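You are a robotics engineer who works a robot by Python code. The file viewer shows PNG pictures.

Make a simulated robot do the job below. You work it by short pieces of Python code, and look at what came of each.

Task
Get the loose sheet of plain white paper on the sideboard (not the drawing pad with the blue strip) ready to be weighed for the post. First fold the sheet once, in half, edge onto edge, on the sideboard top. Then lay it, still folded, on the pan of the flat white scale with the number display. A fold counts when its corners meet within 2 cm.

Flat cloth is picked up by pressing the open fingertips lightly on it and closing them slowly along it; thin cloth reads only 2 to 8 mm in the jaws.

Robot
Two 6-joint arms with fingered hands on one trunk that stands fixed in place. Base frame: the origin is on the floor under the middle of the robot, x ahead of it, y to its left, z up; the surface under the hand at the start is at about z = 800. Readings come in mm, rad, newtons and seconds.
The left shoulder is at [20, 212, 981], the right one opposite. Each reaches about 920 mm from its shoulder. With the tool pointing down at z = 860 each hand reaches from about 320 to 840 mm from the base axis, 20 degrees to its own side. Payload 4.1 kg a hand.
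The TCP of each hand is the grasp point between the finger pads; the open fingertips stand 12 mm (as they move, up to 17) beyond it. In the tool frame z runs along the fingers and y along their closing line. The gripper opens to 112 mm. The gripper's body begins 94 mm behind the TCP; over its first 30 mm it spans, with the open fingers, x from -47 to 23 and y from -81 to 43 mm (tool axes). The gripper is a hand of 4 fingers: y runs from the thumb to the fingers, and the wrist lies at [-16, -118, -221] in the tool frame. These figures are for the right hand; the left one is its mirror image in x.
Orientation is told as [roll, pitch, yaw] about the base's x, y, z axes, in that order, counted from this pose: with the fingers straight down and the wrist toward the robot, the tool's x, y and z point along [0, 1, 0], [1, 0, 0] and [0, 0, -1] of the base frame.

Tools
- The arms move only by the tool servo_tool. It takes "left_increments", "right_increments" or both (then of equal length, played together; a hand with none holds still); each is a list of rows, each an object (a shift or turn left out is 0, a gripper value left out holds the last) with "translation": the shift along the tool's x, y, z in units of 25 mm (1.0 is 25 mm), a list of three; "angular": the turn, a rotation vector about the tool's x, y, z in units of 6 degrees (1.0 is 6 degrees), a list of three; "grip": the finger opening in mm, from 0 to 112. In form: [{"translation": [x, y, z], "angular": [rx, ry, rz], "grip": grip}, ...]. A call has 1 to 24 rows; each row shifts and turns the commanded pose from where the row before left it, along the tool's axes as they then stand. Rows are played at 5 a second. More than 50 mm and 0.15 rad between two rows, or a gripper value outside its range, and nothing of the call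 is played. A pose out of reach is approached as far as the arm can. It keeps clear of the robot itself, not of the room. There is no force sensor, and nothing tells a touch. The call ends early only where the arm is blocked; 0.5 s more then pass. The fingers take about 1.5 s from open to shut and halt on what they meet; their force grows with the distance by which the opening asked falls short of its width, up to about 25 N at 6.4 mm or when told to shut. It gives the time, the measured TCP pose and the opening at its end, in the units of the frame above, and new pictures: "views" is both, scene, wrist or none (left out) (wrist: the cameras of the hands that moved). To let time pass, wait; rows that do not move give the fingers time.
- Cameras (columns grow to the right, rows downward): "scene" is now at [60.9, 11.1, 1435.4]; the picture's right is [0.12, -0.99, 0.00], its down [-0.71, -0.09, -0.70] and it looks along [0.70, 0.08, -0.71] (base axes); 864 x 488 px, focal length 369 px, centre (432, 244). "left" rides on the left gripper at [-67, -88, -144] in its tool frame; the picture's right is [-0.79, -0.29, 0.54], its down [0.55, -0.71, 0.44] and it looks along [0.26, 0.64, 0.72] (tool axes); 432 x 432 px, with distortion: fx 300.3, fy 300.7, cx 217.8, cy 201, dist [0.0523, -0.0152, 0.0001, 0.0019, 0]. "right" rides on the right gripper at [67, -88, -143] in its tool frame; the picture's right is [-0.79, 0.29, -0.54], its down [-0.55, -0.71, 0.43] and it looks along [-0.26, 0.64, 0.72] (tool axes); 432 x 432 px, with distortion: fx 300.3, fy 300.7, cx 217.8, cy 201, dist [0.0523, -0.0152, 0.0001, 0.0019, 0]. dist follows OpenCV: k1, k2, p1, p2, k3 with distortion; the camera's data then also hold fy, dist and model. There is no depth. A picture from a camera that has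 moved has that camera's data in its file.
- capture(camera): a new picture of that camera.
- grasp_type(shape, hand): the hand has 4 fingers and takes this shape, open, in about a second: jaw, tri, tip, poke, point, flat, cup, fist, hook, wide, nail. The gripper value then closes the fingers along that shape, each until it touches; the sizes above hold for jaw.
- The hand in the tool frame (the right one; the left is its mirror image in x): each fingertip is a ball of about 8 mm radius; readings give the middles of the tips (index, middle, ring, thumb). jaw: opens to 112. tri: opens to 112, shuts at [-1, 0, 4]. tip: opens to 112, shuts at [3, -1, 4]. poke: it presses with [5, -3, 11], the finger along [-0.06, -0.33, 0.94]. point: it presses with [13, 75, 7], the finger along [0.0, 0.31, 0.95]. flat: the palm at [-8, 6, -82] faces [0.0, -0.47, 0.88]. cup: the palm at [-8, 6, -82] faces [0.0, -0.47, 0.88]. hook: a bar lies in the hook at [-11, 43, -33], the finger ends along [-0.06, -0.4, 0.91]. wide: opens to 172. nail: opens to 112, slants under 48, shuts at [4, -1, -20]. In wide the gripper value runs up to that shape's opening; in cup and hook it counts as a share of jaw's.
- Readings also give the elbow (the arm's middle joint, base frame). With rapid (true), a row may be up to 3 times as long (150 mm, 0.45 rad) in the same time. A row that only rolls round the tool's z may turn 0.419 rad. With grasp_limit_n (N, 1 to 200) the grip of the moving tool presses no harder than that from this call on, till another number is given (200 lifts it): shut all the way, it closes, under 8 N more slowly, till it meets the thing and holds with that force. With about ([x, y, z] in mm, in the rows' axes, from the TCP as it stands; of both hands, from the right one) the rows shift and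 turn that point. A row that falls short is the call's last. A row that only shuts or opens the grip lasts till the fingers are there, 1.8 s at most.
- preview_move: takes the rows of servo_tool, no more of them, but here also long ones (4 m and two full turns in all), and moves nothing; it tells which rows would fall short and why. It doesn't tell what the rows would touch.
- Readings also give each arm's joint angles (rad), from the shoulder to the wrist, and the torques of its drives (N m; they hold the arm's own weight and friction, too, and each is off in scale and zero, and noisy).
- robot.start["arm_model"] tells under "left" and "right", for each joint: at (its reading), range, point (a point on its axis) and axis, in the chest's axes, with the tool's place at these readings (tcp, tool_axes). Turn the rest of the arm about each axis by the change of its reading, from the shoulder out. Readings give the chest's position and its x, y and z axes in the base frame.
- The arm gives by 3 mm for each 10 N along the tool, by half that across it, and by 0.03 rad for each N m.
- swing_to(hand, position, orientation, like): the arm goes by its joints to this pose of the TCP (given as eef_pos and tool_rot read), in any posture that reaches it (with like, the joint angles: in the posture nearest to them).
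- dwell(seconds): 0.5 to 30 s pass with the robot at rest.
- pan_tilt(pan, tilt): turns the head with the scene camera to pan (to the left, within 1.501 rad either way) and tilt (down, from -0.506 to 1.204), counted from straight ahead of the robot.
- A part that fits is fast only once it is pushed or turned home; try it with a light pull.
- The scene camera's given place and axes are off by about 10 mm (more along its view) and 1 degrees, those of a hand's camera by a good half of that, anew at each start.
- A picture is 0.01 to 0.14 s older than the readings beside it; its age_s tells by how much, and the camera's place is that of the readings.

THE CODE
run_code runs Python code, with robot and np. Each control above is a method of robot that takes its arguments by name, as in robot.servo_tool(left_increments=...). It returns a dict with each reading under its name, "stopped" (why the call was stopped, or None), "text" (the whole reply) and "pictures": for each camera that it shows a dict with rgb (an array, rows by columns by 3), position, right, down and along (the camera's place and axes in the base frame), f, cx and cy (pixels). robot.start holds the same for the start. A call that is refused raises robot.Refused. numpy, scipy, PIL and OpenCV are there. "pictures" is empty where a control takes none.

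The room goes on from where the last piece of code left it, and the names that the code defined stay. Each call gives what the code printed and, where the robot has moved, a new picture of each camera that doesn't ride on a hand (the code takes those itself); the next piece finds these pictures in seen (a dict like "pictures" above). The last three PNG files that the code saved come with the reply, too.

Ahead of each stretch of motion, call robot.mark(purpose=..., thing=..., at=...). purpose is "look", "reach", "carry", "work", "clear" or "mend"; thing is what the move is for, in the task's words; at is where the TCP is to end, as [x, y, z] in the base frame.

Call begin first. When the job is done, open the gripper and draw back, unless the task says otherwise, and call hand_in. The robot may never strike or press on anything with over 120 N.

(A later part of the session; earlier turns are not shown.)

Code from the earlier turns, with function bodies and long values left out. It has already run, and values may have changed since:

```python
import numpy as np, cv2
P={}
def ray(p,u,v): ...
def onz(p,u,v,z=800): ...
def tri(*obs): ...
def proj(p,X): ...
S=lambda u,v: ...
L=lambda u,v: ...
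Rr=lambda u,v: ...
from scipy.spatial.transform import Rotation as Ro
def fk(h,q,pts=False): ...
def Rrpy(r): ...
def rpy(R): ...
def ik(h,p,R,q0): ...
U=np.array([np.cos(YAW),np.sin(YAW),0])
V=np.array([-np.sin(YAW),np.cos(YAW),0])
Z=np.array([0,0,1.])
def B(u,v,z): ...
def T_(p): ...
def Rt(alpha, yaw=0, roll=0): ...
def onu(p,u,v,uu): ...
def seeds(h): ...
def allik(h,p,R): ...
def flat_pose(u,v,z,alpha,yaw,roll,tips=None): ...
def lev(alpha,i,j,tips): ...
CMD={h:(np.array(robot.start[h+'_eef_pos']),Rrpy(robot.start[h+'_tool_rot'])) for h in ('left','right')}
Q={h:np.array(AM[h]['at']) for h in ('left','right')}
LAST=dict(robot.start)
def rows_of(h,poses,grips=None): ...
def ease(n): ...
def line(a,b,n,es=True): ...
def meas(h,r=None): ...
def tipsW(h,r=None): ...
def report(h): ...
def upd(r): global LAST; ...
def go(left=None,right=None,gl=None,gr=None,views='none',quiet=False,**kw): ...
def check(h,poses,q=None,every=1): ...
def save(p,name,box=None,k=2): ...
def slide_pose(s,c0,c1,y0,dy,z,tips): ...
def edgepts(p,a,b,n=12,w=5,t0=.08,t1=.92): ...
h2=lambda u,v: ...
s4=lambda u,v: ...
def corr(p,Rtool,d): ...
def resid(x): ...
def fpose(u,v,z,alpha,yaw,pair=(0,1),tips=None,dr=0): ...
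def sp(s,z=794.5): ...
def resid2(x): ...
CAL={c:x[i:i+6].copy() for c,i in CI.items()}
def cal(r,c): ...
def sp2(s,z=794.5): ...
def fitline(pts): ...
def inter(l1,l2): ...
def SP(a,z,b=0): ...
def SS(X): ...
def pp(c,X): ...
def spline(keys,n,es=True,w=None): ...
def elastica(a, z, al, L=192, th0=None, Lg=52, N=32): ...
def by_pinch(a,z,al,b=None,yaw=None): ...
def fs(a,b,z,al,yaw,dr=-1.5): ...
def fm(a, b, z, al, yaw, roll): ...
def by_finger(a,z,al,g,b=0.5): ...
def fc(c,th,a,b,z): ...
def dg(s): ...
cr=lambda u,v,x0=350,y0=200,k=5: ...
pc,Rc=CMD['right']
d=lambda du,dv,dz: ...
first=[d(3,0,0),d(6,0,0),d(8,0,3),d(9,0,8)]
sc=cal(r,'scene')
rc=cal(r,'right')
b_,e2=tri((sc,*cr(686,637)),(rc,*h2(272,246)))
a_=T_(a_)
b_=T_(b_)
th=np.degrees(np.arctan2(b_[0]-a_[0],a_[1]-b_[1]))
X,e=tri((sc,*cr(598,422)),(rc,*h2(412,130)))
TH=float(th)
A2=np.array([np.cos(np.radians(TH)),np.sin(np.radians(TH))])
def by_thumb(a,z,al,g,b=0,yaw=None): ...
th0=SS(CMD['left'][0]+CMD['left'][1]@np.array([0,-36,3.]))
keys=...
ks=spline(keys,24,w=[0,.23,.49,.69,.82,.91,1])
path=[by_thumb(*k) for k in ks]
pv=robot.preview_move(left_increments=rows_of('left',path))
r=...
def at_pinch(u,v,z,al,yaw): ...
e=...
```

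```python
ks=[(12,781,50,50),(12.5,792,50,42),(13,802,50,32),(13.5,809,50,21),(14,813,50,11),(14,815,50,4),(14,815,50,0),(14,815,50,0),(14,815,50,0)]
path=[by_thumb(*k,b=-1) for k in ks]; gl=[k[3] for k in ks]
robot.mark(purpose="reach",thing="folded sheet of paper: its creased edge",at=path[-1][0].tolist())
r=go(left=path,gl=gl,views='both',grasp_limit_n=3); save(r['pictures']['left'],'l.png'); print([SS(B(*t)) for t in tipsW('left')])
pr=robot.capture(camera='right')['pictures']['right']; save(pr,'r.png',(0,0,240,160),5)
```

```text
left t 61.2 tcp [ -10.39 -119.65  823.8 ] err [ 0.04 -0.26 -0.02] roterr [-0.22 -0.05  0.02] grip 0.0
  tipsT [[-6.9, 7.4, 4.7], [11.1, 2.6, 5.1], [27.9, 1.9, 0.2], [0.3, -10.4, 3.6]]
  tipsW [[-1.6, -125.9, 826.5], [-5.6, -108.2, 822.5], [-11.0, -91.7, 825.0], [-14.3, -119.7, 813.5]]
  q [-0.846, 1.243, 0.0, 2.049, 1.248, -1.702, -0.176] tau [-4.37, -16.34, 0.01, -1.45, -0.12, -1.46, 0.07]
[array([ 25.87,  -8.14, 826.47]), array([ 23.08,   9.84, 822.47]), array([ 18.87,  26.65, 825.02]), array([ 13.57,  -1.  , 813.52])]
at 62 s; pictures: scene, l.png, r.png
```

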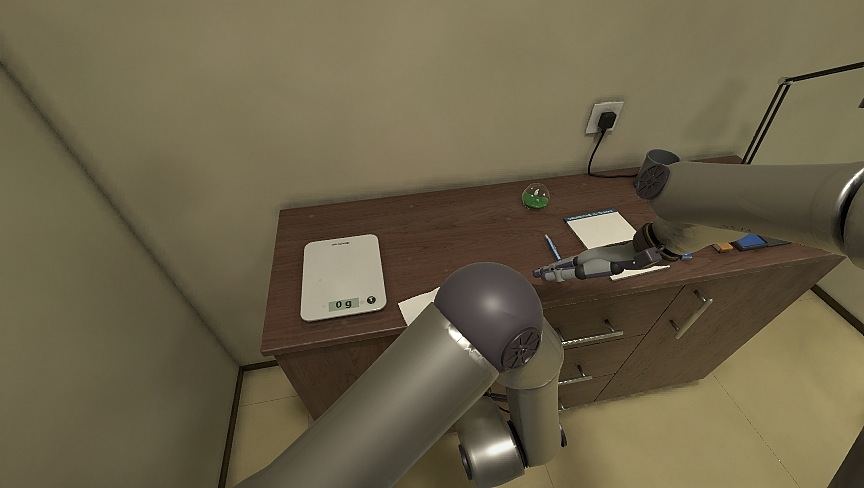

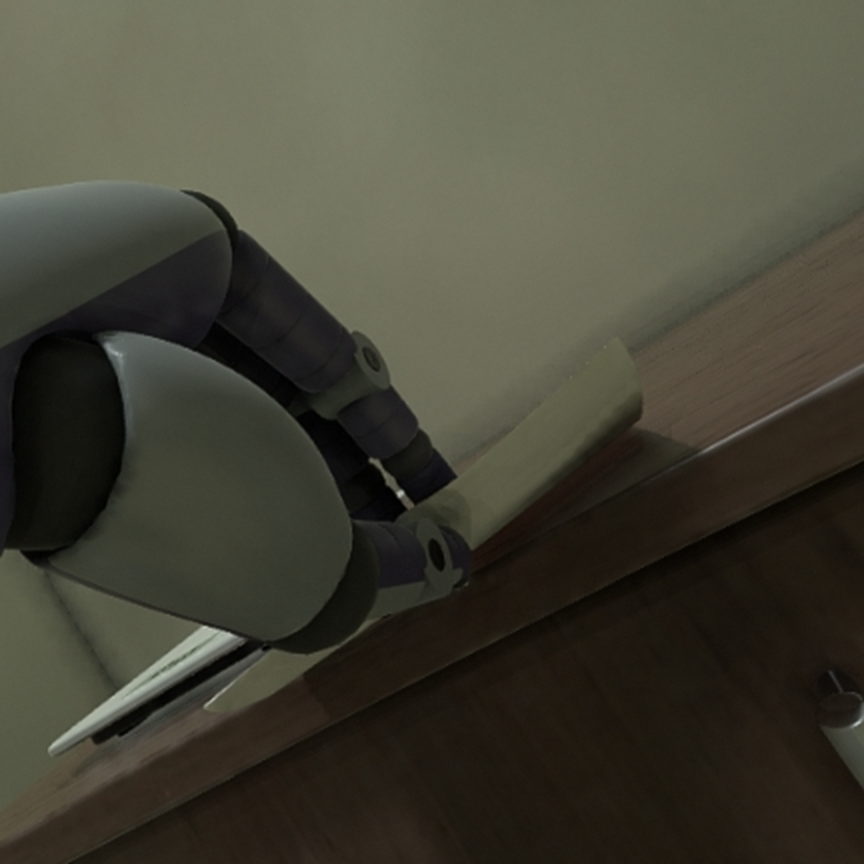

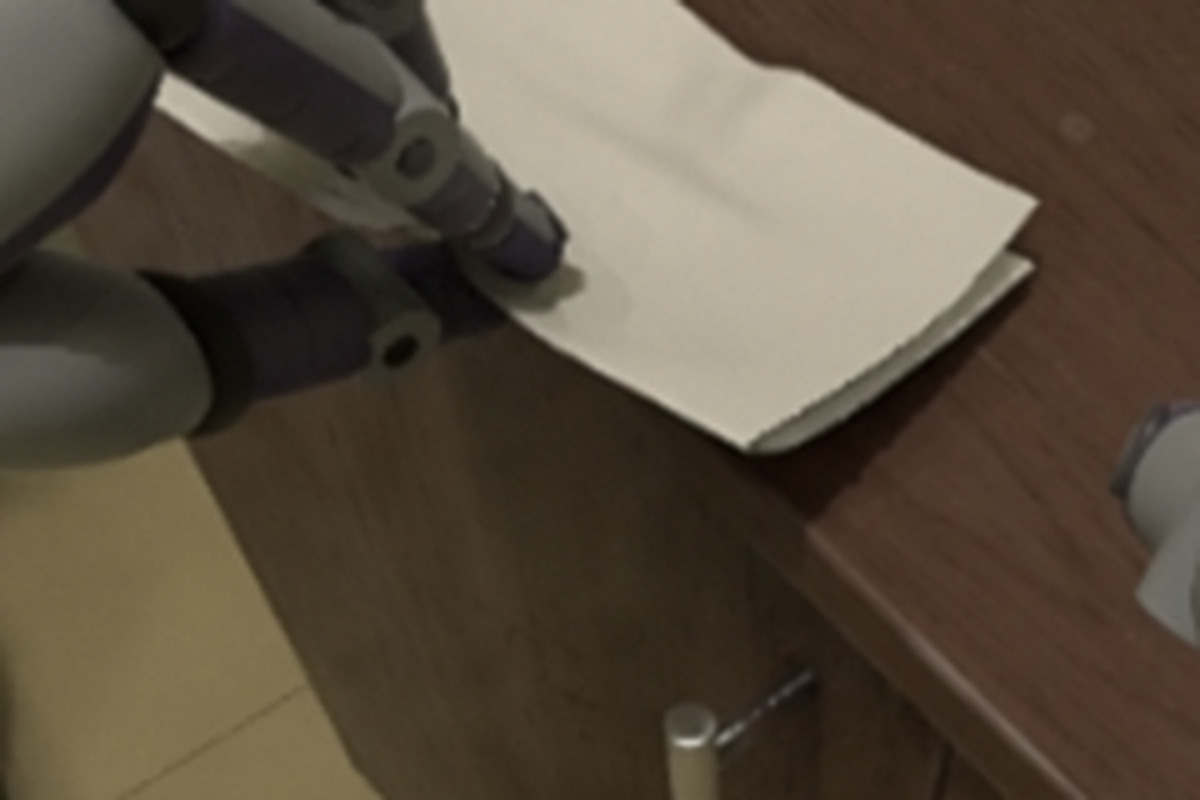

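```python
print(LAST['t'],LAST['left_eef_pos'],LAST['left_grip_width'],T_(CMD['left'][0]))
ps=robot.capture(camera='scene')['pictures']['scene']; pl=robot.capture(camera='left')['pictures']['left']; pr=robot.capture(camera='right')['pictures']['right']
sc=corr(ps,None,CAL['scene']); lc=corr(pl,meas('left')[1],CAL['left']); rc=corr(pr,meas('right')[1],CAL['right'])
print(pl['position'],r['pictures']['left']['position'])
save(ps,'s.png',(370,265,490,355),10); save(pl,'l.png',(80,150,340,370),5); save(pr,'r.png',(0,0,240,160),5)
r5=lambda u,v:((u+.5)/5-.5,(v+.5)/5-.5)
pl_,Rl_=meas('left')
X,e=tri((lc,*h2(616,336)),(rc,*r5(748,450))); print('crease R',T_(X),Rl_.T@(X-pl_),e)
X,e=tri((lc,*h2(204,708)),(rc,*r5(150,100))); print('crease L?',T_(X),Rl_.T@(X-pl_),e)
print('tail R',T_(onz(rc,*r5(1036,266),800.5)),'far L',T_(onz(sc,398,303,802)))
```

```text
61.2 [466.1, 27.3, 823.8] 0.0 [ -10.43 -119.39  823.82]
[338.  -98.3 850. ] [338.  -98.3 850. ]
crease R [  -7.06 -193.11  838.68] [-73.57   9.88 -10.94] [1.7, 1.7]
crease L? [-36.48 -53.84 815.01] [ 67.56 -20.19 -10.78] [5.5, 5.5]
tail R [  97.74 -171.48  800.5 ] far L [ 64.14 -28.74 802.  ]
at 62 s; pictures: s.png, l.png, r.png
```

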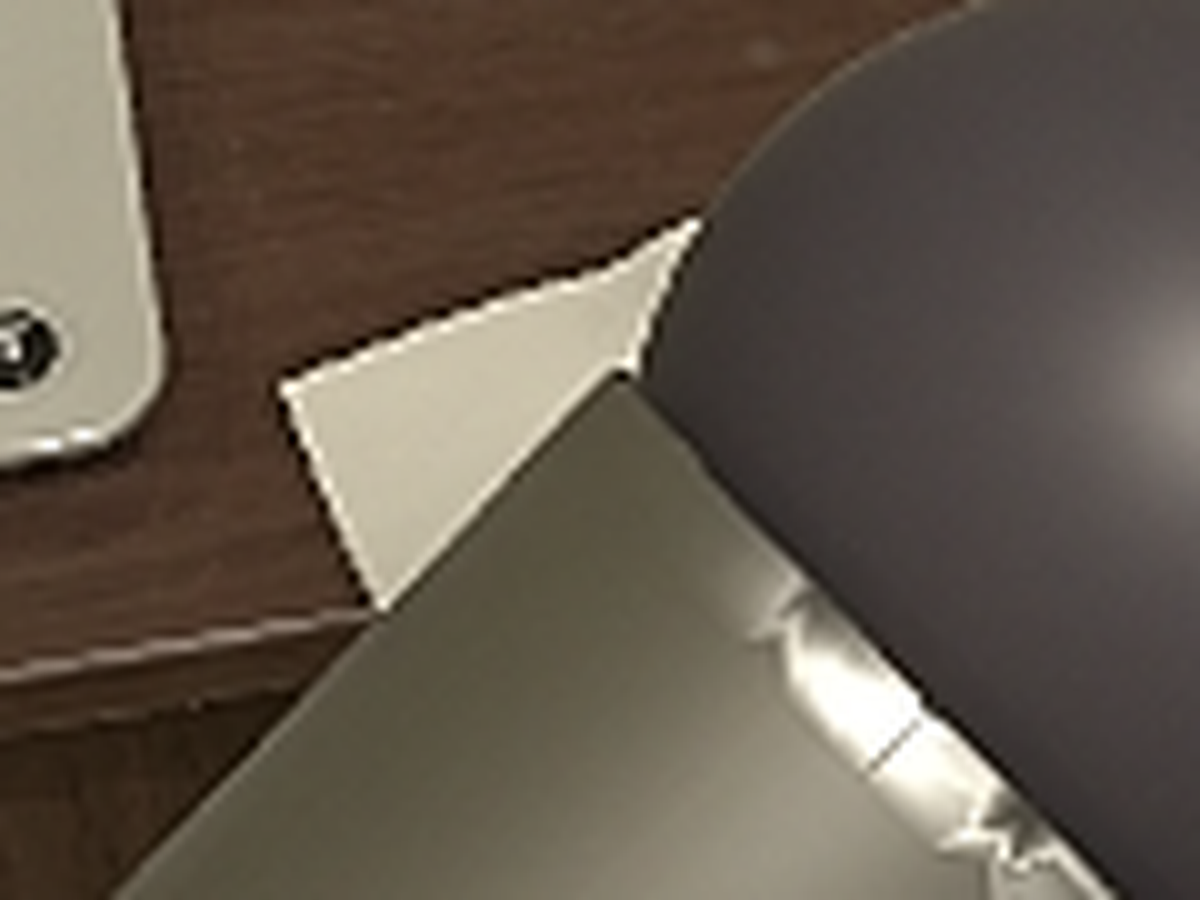

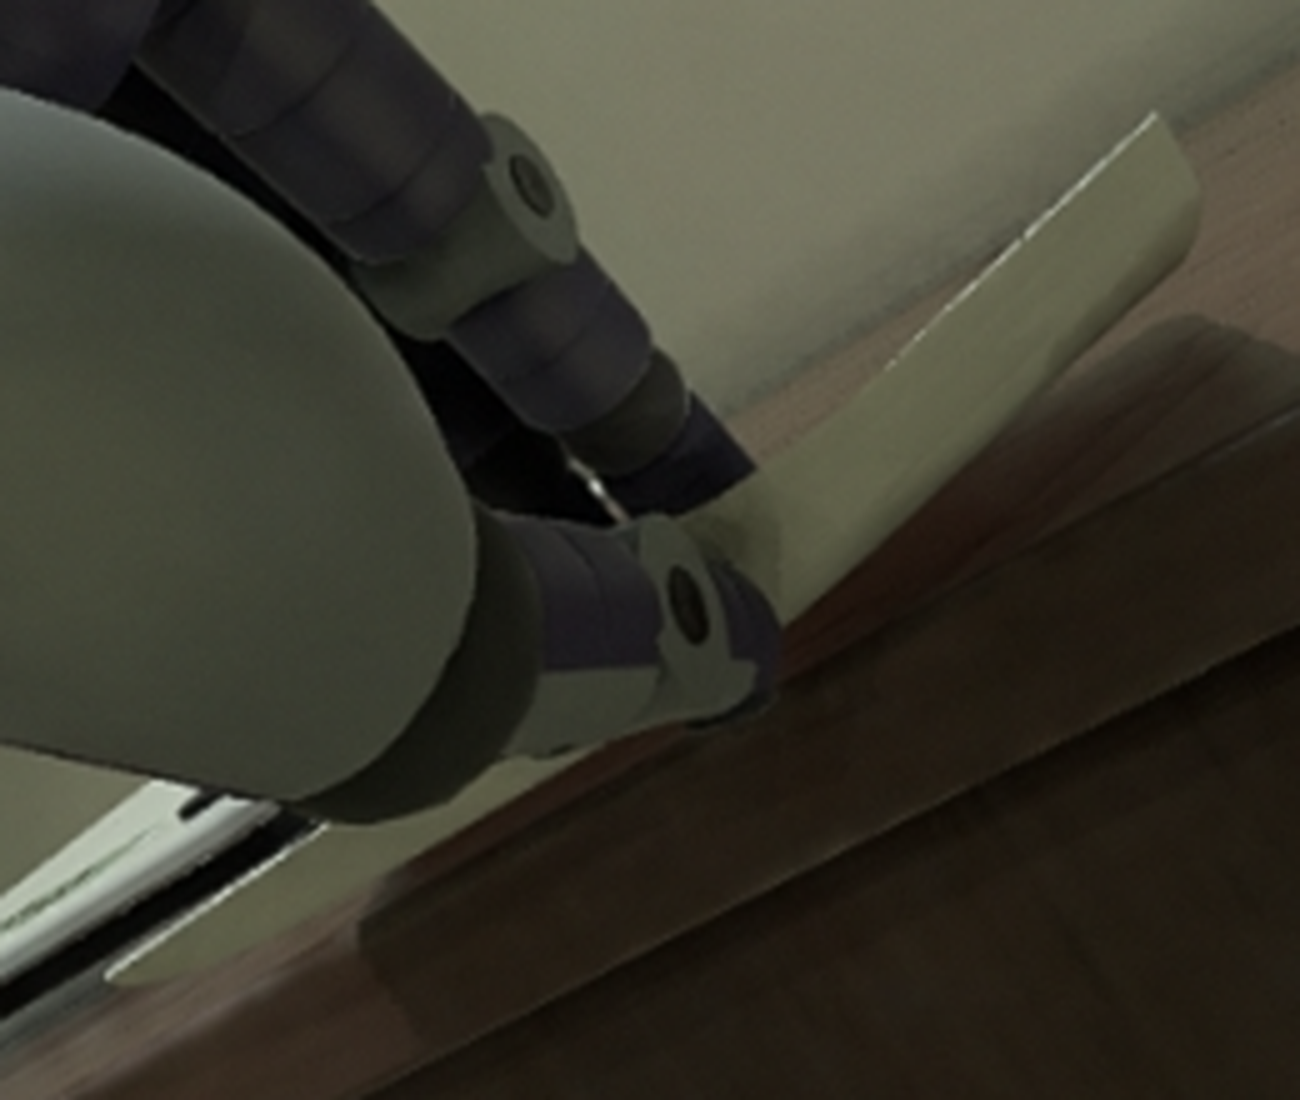

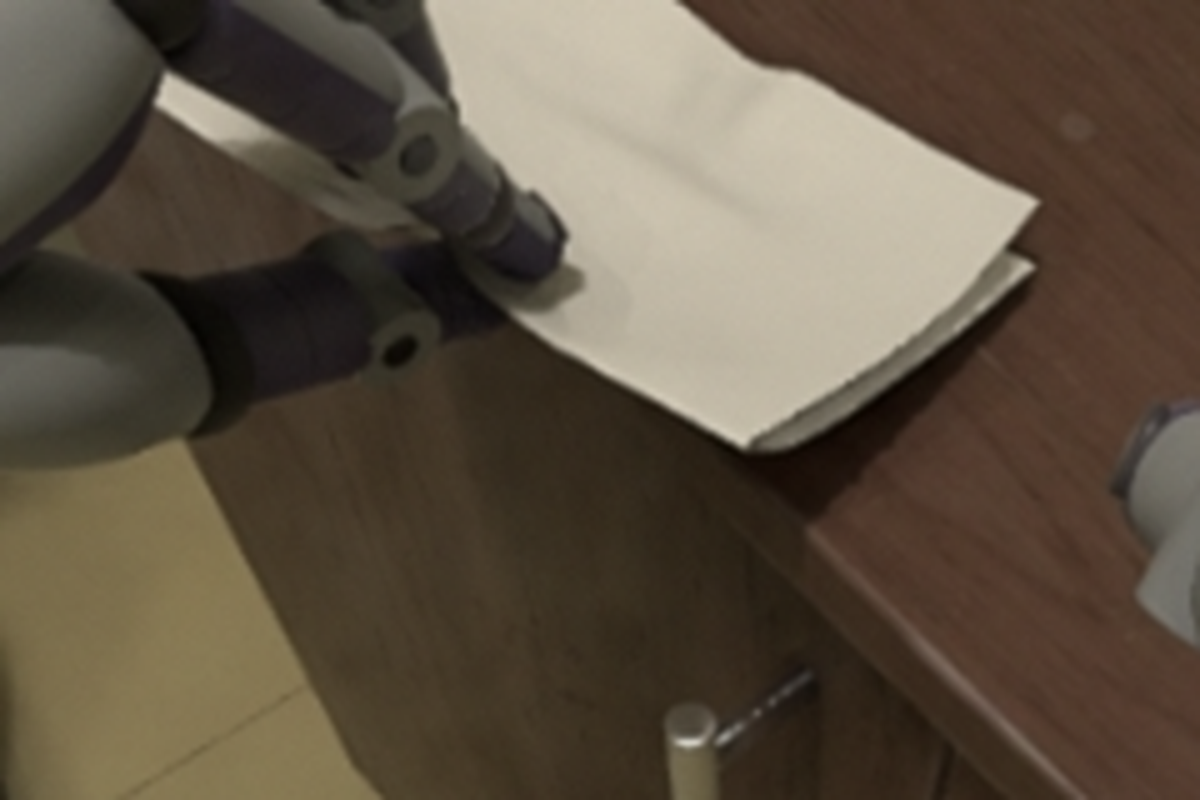

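```python
def at_pinch(u,v,z,al,yaw,ro=0):
    R=Rt(al,yaw)@Ro.from_euler('z',np.radians(ro)).as_matrix(); return B(u,v,z)-R@np.array([0,-1,4.]),R
cur=T_(CMD['left'][0]+CMD['left'][1]@np.array([0,-1,4.])); print(cur)
keys=[(cur[0],cur[1],cur[2],50,TH,0),(4,-117,868,50,TH,5),(40,-98,922,50,3,10),(100,-20,942,50,2,12),(148,55,938,50,1,12),(163,80,922,50,1,12)]
ks=spline(keys,22,w=[0,.18,.38,.64,.87,1])
path=[at_pinch(*k) for k in ks]
check('left',path,every=4)
pv=robot.preview_move(left_increments=rows_of('left',path)); print(pv['text'])
if 'every row' in pv['text']:
    robot.mark(purpose="carry",thing="folded sheet of paper, to the pan of the scale",at=at_pinch(137,80,845,50,1,12)[0].tolist())
    r=go(left=path,views='both'); save(r['pictures']['left'],'l.png'); save(r['pictures']['scene'],'s.png',(270,170,470,350),6)
```

```text
[  -8.01 -119.21  820.49]
0 [ -10. -119.  831.] [-0.85  1.22  0.    2.06  1.24 -1.7  -0.2 ] 0.0
4 [   2. -117.  871.] [-0.85  1.08  0.    2.12  1.19 -1.66 -0.33] 0.0
8 [ 39. -97. 926.] [-0.76  0.86  0.    2.21  1.03 -1.57 -0.53] 0.0
12 [ 91. -29. 945.] [-0.54  0.7   0.    2.32  0.78 -1.51 -0.58] 0.0
16 [137.  41. 943.] [-0.29  0.61  0.    2.38  0.52 -1.45 -0.58] 0.0
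20 [158.  76. 929.] [-0.16  0.61  0.    2.38  0.38 -1.44 -0.56] 0.0
21 [161.  80. 925.] [-0.14  0.61  0.    2.38  0.36 -1.45 -0.55] 0.0
every row is in reach
left fingertips at the last pose, as now bent (base frame): [[575.0, 266.0, 924.0], [570.0, 282.0, 925.0], [562.0, 297.0, 930.0], [564.0, 271.0, 915.0]]
left t 66.8 tcp [159.97  79.93 925.4 ] err [-0.6   0.18  0.08] roterr [-0.11  0.17 -0.34] grip 0.0
  tipsT [[-6.7, 4.9, 4.9], [11.1, 2.6, 5.1], [27.9, 1.9, 0.2], [-0.7, -8.1, 5.6]]
  tipsW [[166.0, 72.4, 924.8], [166.9, 90.3, 925.8], [164.8, 106.9, 931.1], [159.0, 80.9, 915.6]]
  q [-0.14, 0.616, 0.0, 2.381, 0.36, -1.445, -0.553] tau [-5.33, -12.67, 0.14, -2.96, -0.56, -1.5, 0.14]
at 67 s; pictures: scene, l.png, s.png
```

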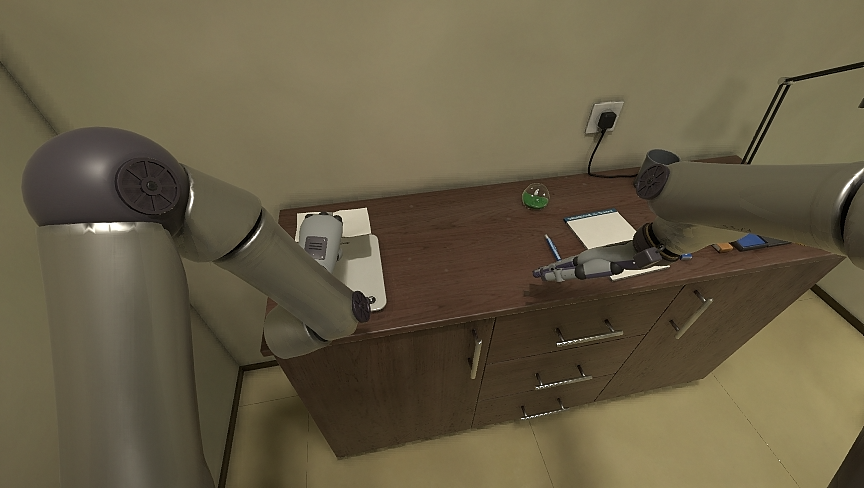

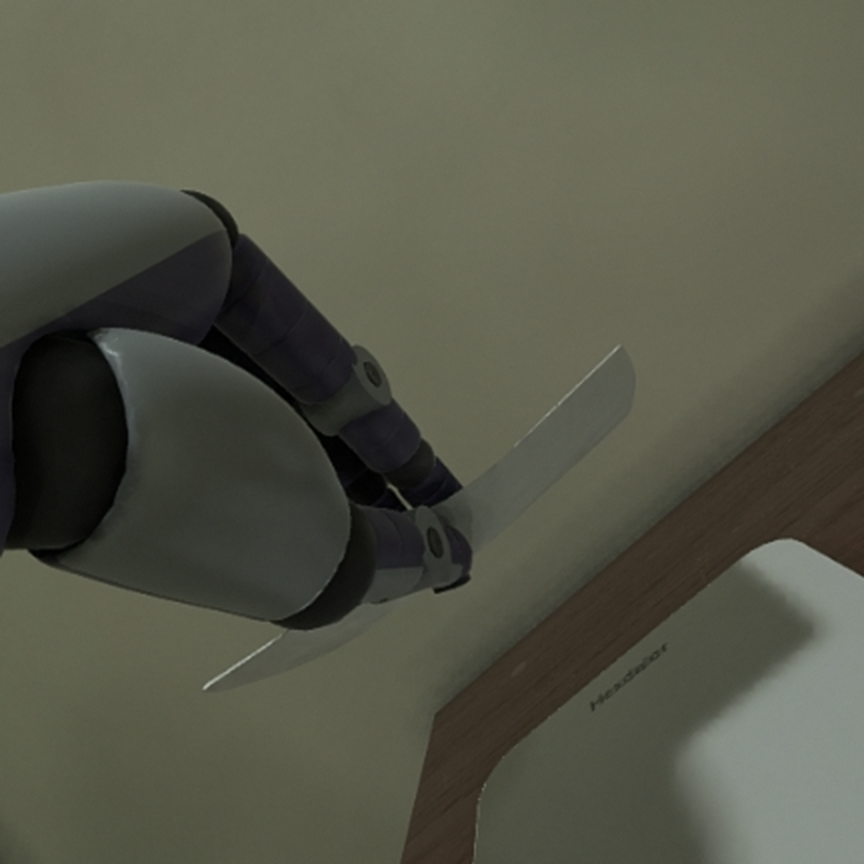

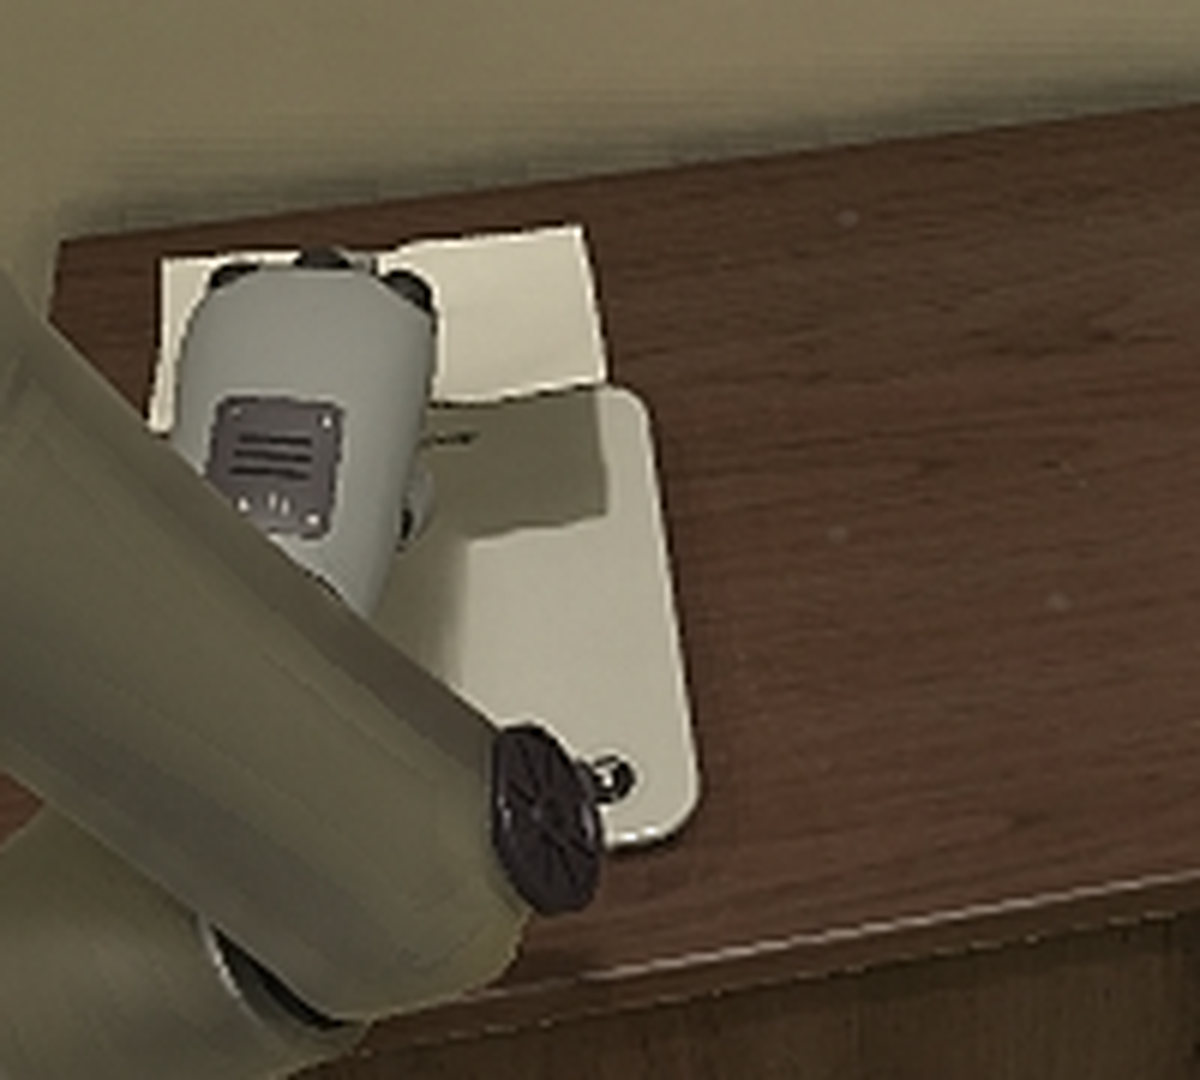

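```python
sc=cal(r,'scene'); lc=cal(r,'left'); cr=lambda u,v,x0=270,y0=170,k=6:(x0+(u+.5)/k-.5,y0+(v+.5)/k-.5)
pl_,Rl_=meas('left')
CRt,e=tri((sc,*cr(608,381)),(lc,*h2(621,345))); print('crease R',T_(CRt),Rl_.T@(CRt-pl_),e)
CLt,e=tri((sc,*cr(150,431)),(lc,*h2(203,689))); print('crease L',T_(CLt),Rl_.T@(CLt-pl_),e)
for nm,uv,Cc in (('far R',(581,226),CRt),('far L',(162,260),CLt)):
    o,d=ray(sc,*cr(*uv)); 
    for Ln in (100,104):
        bq=d@(o-Cc); disc=bq*bq-((o-Cc)@(o-Cc)-Ln*Ln); X=o+d*(-bq+np.sqrt(max(disc,0))); print(nm,Ln,T_(X),pp(lc,X))
for nm,uv in dict(farEdge1=(500,760),farEdge2=(750,555),right1=(810,546),right2=(862,575),left1=(478,810),left2=(474,860)).items(): print(nm,T_(onz(lc,*h2(*uv),821)))
X,e=tri((sc,*s4(363,375)),(lc,*h2(628,677))); print('logo',T_(X),e)
print('scene right edge',T_(onz(sc,*cr(655,440),821)),T_(onz(sc,*cr(698,770),821)))
```

```text
crease R [152.97   7.03 923.89] [-72.52   9.01  -4.97] [0.1, 0.1]
crease L [146.77 151.15 931.96] [ 69.2  -17.71 -13.73] [0.2, 0.2]
far R 100 [251.88  11.63 909.94] [597.03 387.41]
far R 104 [255.48  11.75 907.02] [600.62 392.47]
far L 100 [245.95 156.81 920.51] [331.36 596.74]
far L 104 [249.56 157.77 917.61] [336.77 600.02]
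farEdge1 [249.51 149.77 821.  ]
farEdge2 [250.3   14.22 821.  ]
right1 [227.57  -1.64 821.  ]
right2 [195.75  -2.31 821.  ]
left1 [229.31 160.76 821.  ]
left2 [204.71 160.33 821.  ]
logo [246.86  83.57 815.4 ] [0.0, 0.0]
scene right edge [226.83  -4.73 821.  ] [ 67.3   -5.77 821.  ]
at 67 s; pictures: none, as the robot has not moved
```

```python
keys=[(163,80,922,50,1,12),(146,79,880,48,0,12),(135,78,852,46,-.5,12),(133,78,841.5,45,-.5,12)]
ks=spline(keys,11,w=[0,.45,.8,1])
path=[at_pinch(*k) for k in ks]
def at_thumb(u,v,z,al,g,yaw=-.5,ro=12):
    R=Rt(al,yaw)@Ro.from_euler('z',np.radians(ro)).as_matrix(); return B(u,v,z)-R@np.array([0,-(g/2+9),3.5]),R
t0=T_(path[-1][0]+path[-1][1]@np.array([0,-9,3.5])); print('thumb',t0)
gl=[None]*len(path)
for g in (8,18,28,34):
    path.append(at_thumb(t0[0],t0[1],t0[2]+.5,45,g)); gl.append(g)
check('left',path,every=4)
pv=robot.preview_move(left_increments=rows_of('left',path,gl)); print(pv['text'])
if 'every row' in pv['text']:
    robot.mark(purpose="carry",thing="folded sheet of paper, onto the pan of the scale",at=path[10][0].tolist())
    r=go(left=path,gl=gl,views='both'); save(r['pictures']['left'],'l.png'); save(r['pictures']['scene'],'s.png',(270,170,470,350),6)
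```

```text
thumb [127.13  79.71 836.32]
0 [158.  80. 920.] [-0.14  0.63  0.    2.39  0.36 -1.46 -0.55] 0.0
4 [144.  79. 884.] [-0.12  0.72  0.    2.43  0.33 -1.55 -0.5 ] 0.0
8 [132.  78. 852.] [-0.1   0.79  0.    2.46  0.32 -1.61 -0.46] 0.0
12 [137.  76. 852.] [-0.1   0.78  0.    2.44  0.32 -1.56 -0.47] 0.0
14 [143.  74. 857.] [-0.1   0.76  0.    2.42  0.32 -1.53 -0.48] 0.0
every row is in reach
left fingertips at the last pose, as now bent (base frame): [[559.0, 255.0, 856.0], [554.0, 271.0, 856.0], [548.0, 287.0, 862.0], [548.0, 260.0, 847.0]]
left t 70.4 tcp [143.03  75.81 856.1 ] err [ 0.44  1.64 -1.18] roterr [ 0.09 -0.36  0.08] grip 30.6
  tipsT [[-8.0, 24.1, 3.6], [10.6, 24.7, 3.5], [31.6, 24.3, -0.1], [0.2, -25.1, 3.3]]
  tipsW [[160.9, 62.9, 869.2], [164.1, 80.9, 872.4], [164.5, 101.5, 877.7], [128.2, 81.3, 836.3]]
  q [-0.099, 0.771, 0.0, 2.416, 0.318, -1.539, -0.482] tau [-4.99, -13.91, 0.03, -2.07, -0.45, -1.34, 0.06]
at 70 s; pictures: scene, l.png, s.png
```

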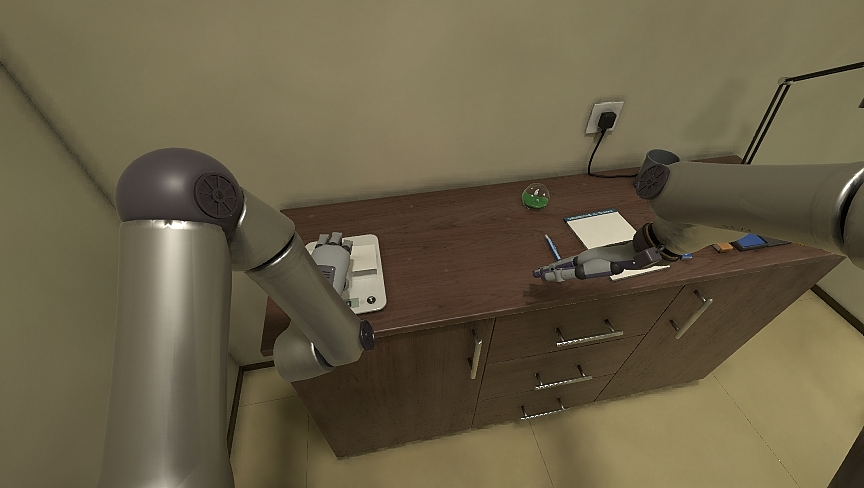

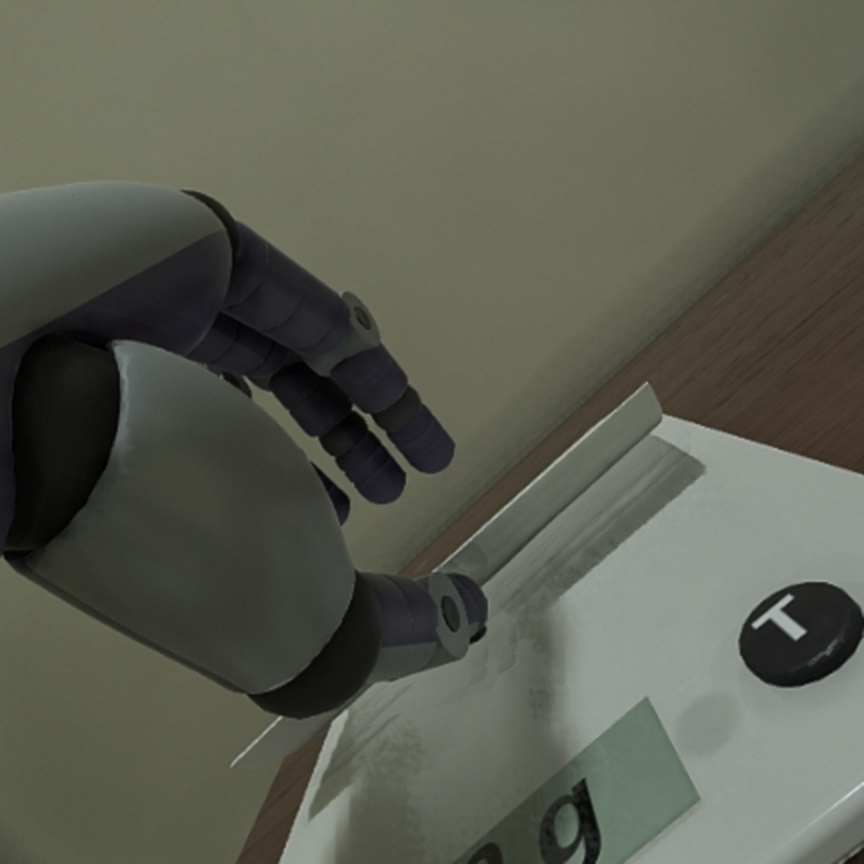

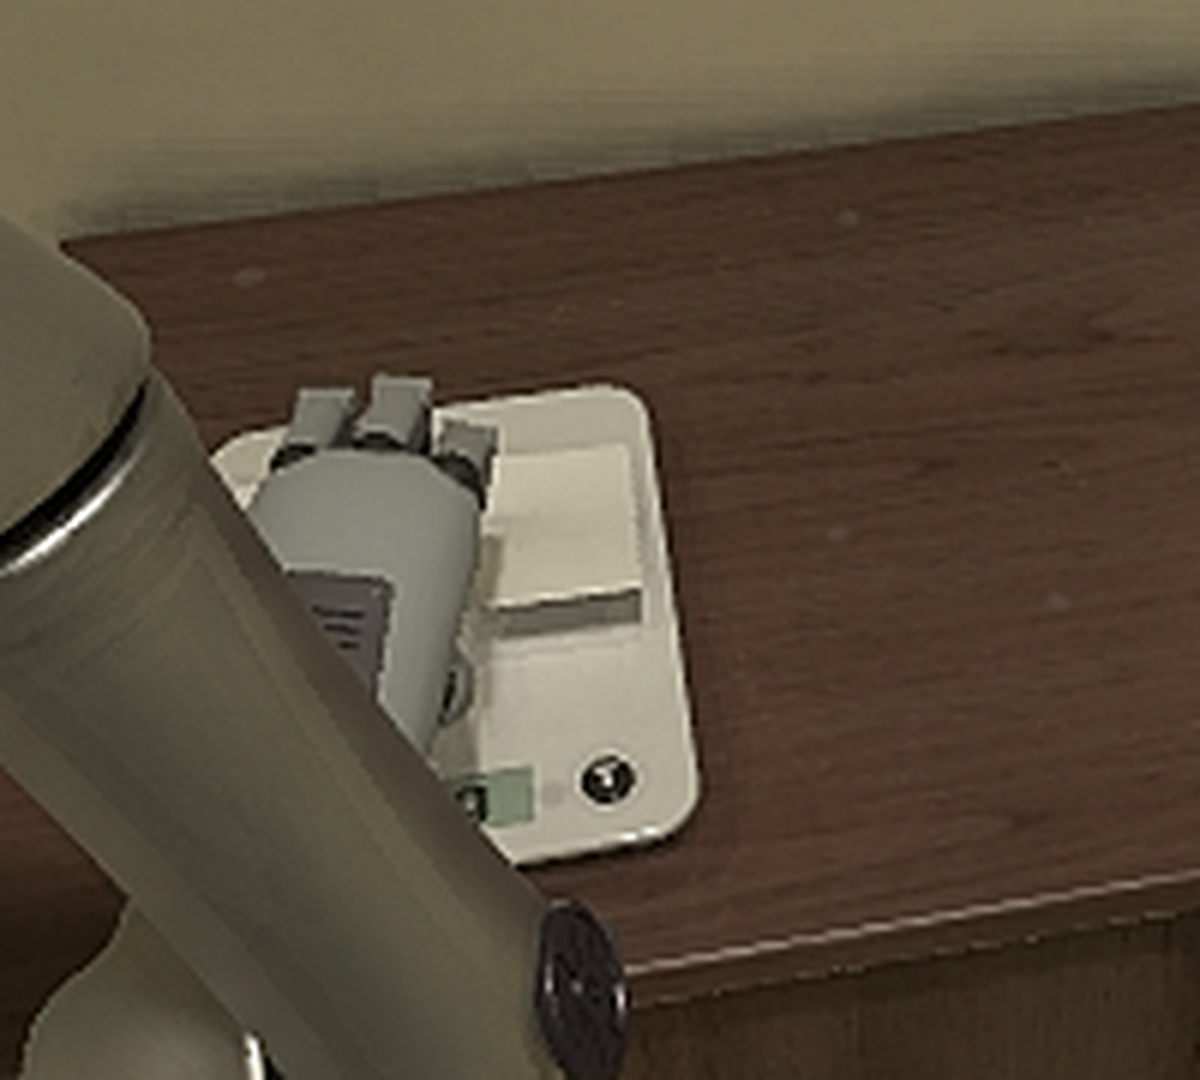

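```python
keys=[(t0[0],t0[2]+.5,45,34),(123,836.5,35,38),(113,836.5,26,42),(99,837.5,22,46)]
ks=spline(keys,9,w=[0,.33,.66,1])
path=[at_thumb(k[0],t0[1],k[1],k[2],k[3]) for k in ks]; gl=[k[3] for k in ks]
check('left',path,every=4)
pv=robot.preview_move(left_increments=rows_of('left',path,gl)); print(pv['text'])
if 'every row' in pv['text']:
    robot.mark(purpose="clear",thing="folded sheet of paper on the scale",at=path[-1][0].tolist())
    r=go(left=path,gl=gl,views='both'); save(r['pictures']['left'],'l.png'); save(r['pictures']['scene'],'s.png',(270,170,470,350),6)
```

```text
0 [143.  74. 857.] [-0.11  0.74  0.    2.4   0.34 -1.45 -0.49] 0.0
4 [140.  73. 853.] [-0.12  0.58  0.    2.28  0.5  -0.96 -0.62] 0.0
8 [127.  73. 852.] [-0.13  0.53  0.    2.24  0.62 -0.79 -0.72] 0.0
every row is in reach
left fingertips at the last pose, as now bent (base frame): [[561.0, 248.0, 856.0], [560.0, 266.0, 858.0], [556.0, 286.0, 863.0], [515.0, 252.0, 840.0]]
left t 72.5 tcp [127.14  72.3  853.2 ] err [ 0.49 -0.52  0.73] roterr [-0.08 -0.17 -0.19] grip 45.8
  tipsT [[-8.6, 30.2, 4.1], [11.2, 31.1, 4.3], [31.0, 31.1, 1.2], [0.9, -32.5, 2.8]]
  tipsW [[154.2, 57.3, 859.9], [159.1, 76.4, 861.5], [162.0, 95.8, 865.9], [99.0, 80.2, 838.7]]
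  q [-0.127, 0.532, 0.0, 2.241, 0.611, -0.798, -0.709] tau [-4.91, -12.94, -0.01, -4.29, -0.6, -1.02, 0.03]
at 73 s; pictures: scene, l.png, s.png
```

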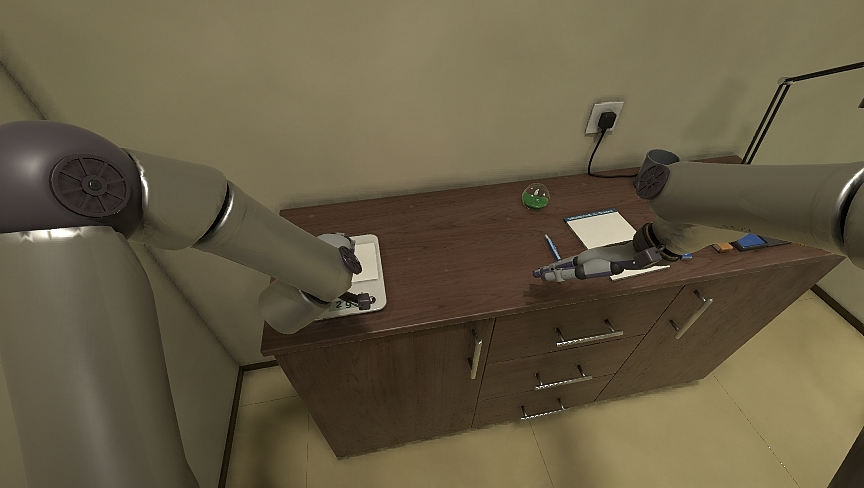

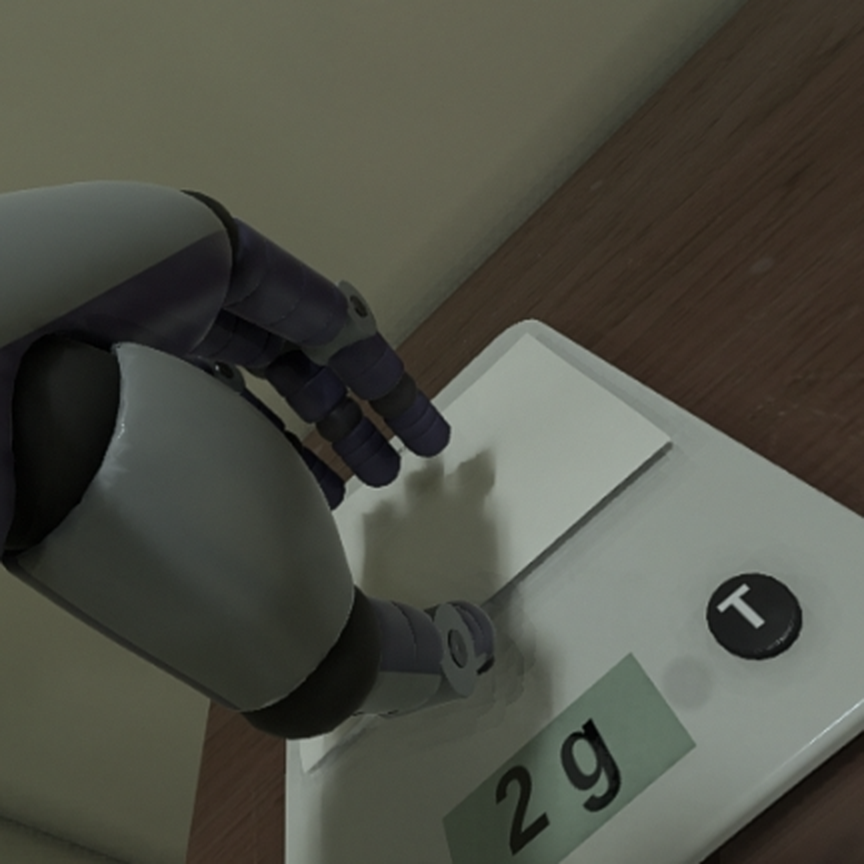

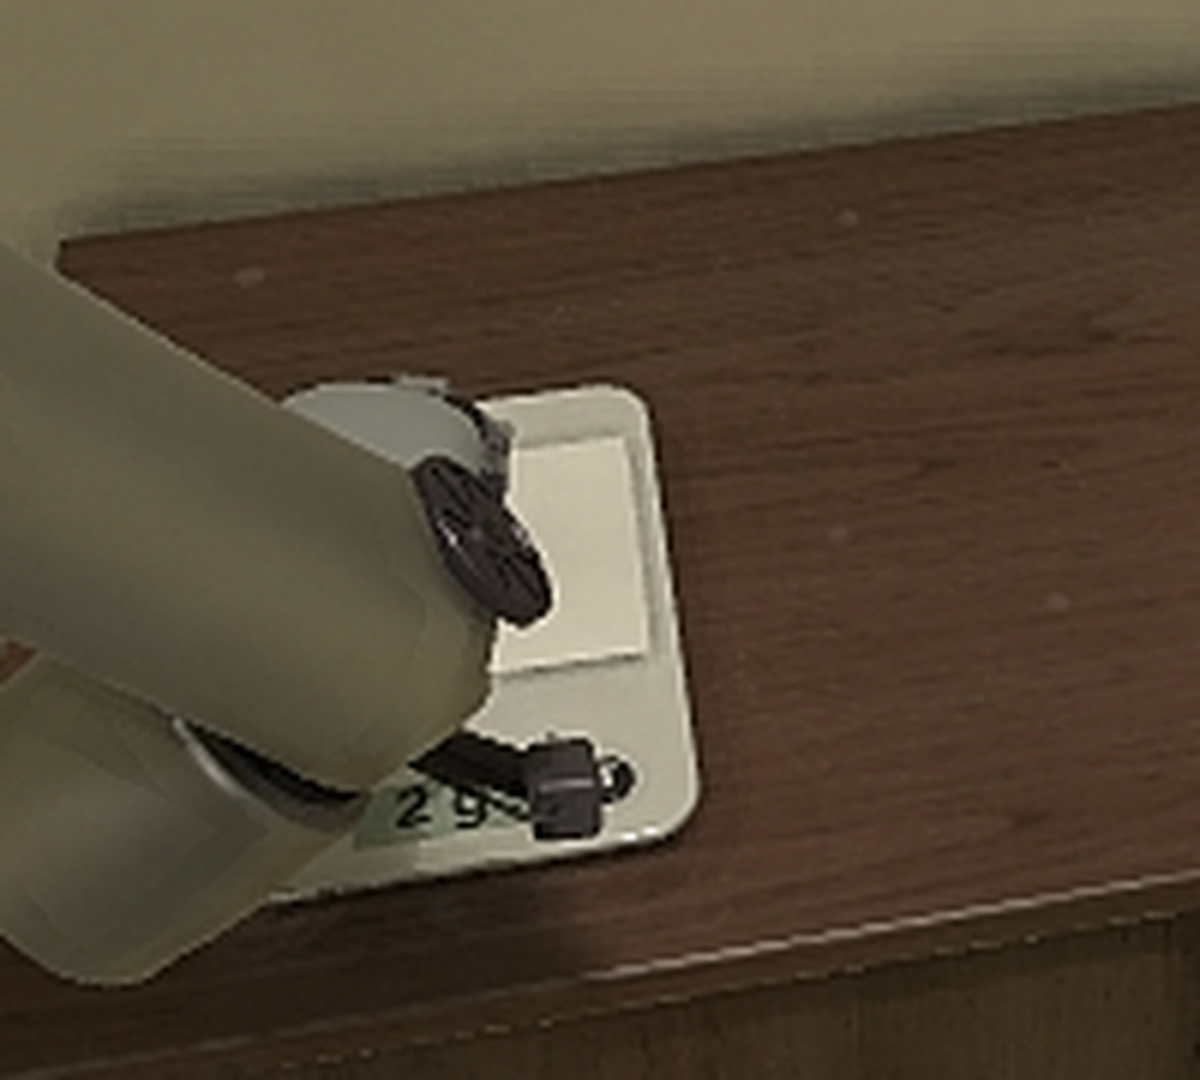

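```python
pc,Rc=CMD['left']; c=T_(pc)
keys=[(c[0],c[1],c[2],22,-.5,12,46),(c[0]-4,c[1]+4,c[2]+32,22,-2,10,58),(118,135,940,21,-12,5,90),(108,225,975,20,-24,0,112)]
ks=spline(keys,13,w=[0,.22,.62,1])
path=[(B(*k[:3]),Rt(k[3],k[4])@Ro.from_euler('z',np.radians(k[5])).as_matrix()) for k in ks]; gl=[min(112,k[6]) for k in ks]
check('left',path,every=4)
pv=robot.preview_move(left_increments=rows_of('left',path,gl)); print(pv['text'])
if 'every row' in pv['text']:
    robot.mark(purpose="clear",thing="folded sheet of paper on the scale",at=path[-1][0].tolist())
    r=go(left=path,gl=gl,views='both'); save(r['pictures']['left'],'l.png',None,3); save(r['pictures']['scene'],'s.png',(285,220,405,335),10)
```

```text
0 [126.  73. 859.] [-0.14  0.51  0.    2.24  0.64 -0.78 -0.74] 0.0
4 [121.  89. 905.] [-0.12  0.36  0.    2.21  0.72 -0.62 -0.86] 0.0
8 [116. 158. 952.] [ 0.08  0.14  0.    2.19  0.5  -0.26 -0.85] 0.0
12 [108. 225. 975.] [ 0.35  0.03  0.    2.33 -0.74 -0.28  0.18] 0.0
every row is in reach
left fingertips at the last pose, as now bent (base frame): [[500.0, 380.0, 981.0], [503.0, 400.0, 981.0], [504.0, 420.0, 984.0], [443.0, 396.0, 961.0]]
left t 75.5 tcp [108.33 225.44 974.4 ] err [ 0.33  0.44 -0.6 ] roterr [ 0.16 -0.01 -0.1 ] grip 112.0
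  tipsT [[-12.1, 62.9, 3.6], [10.9, 63.9, 4.0], [34.2, 63.4, 0.3], [-0.1, -64.2, 1.7]]
  tipsW [[158.4, 189.7, 992.5], [168.8, 210.3, 992.5], [176.7, 232.2, 995.9], [53.8, 249.8, 950.8]]
  q [0.347, 0.033, 0.0, 2.33, -0.721, -0.279, 0.161] tau [-3.05, -9.77, -0.09, -5.79, -0.45, -1.4, 0.04]
at 76 s; pictures: scene, l.png, s.png
```

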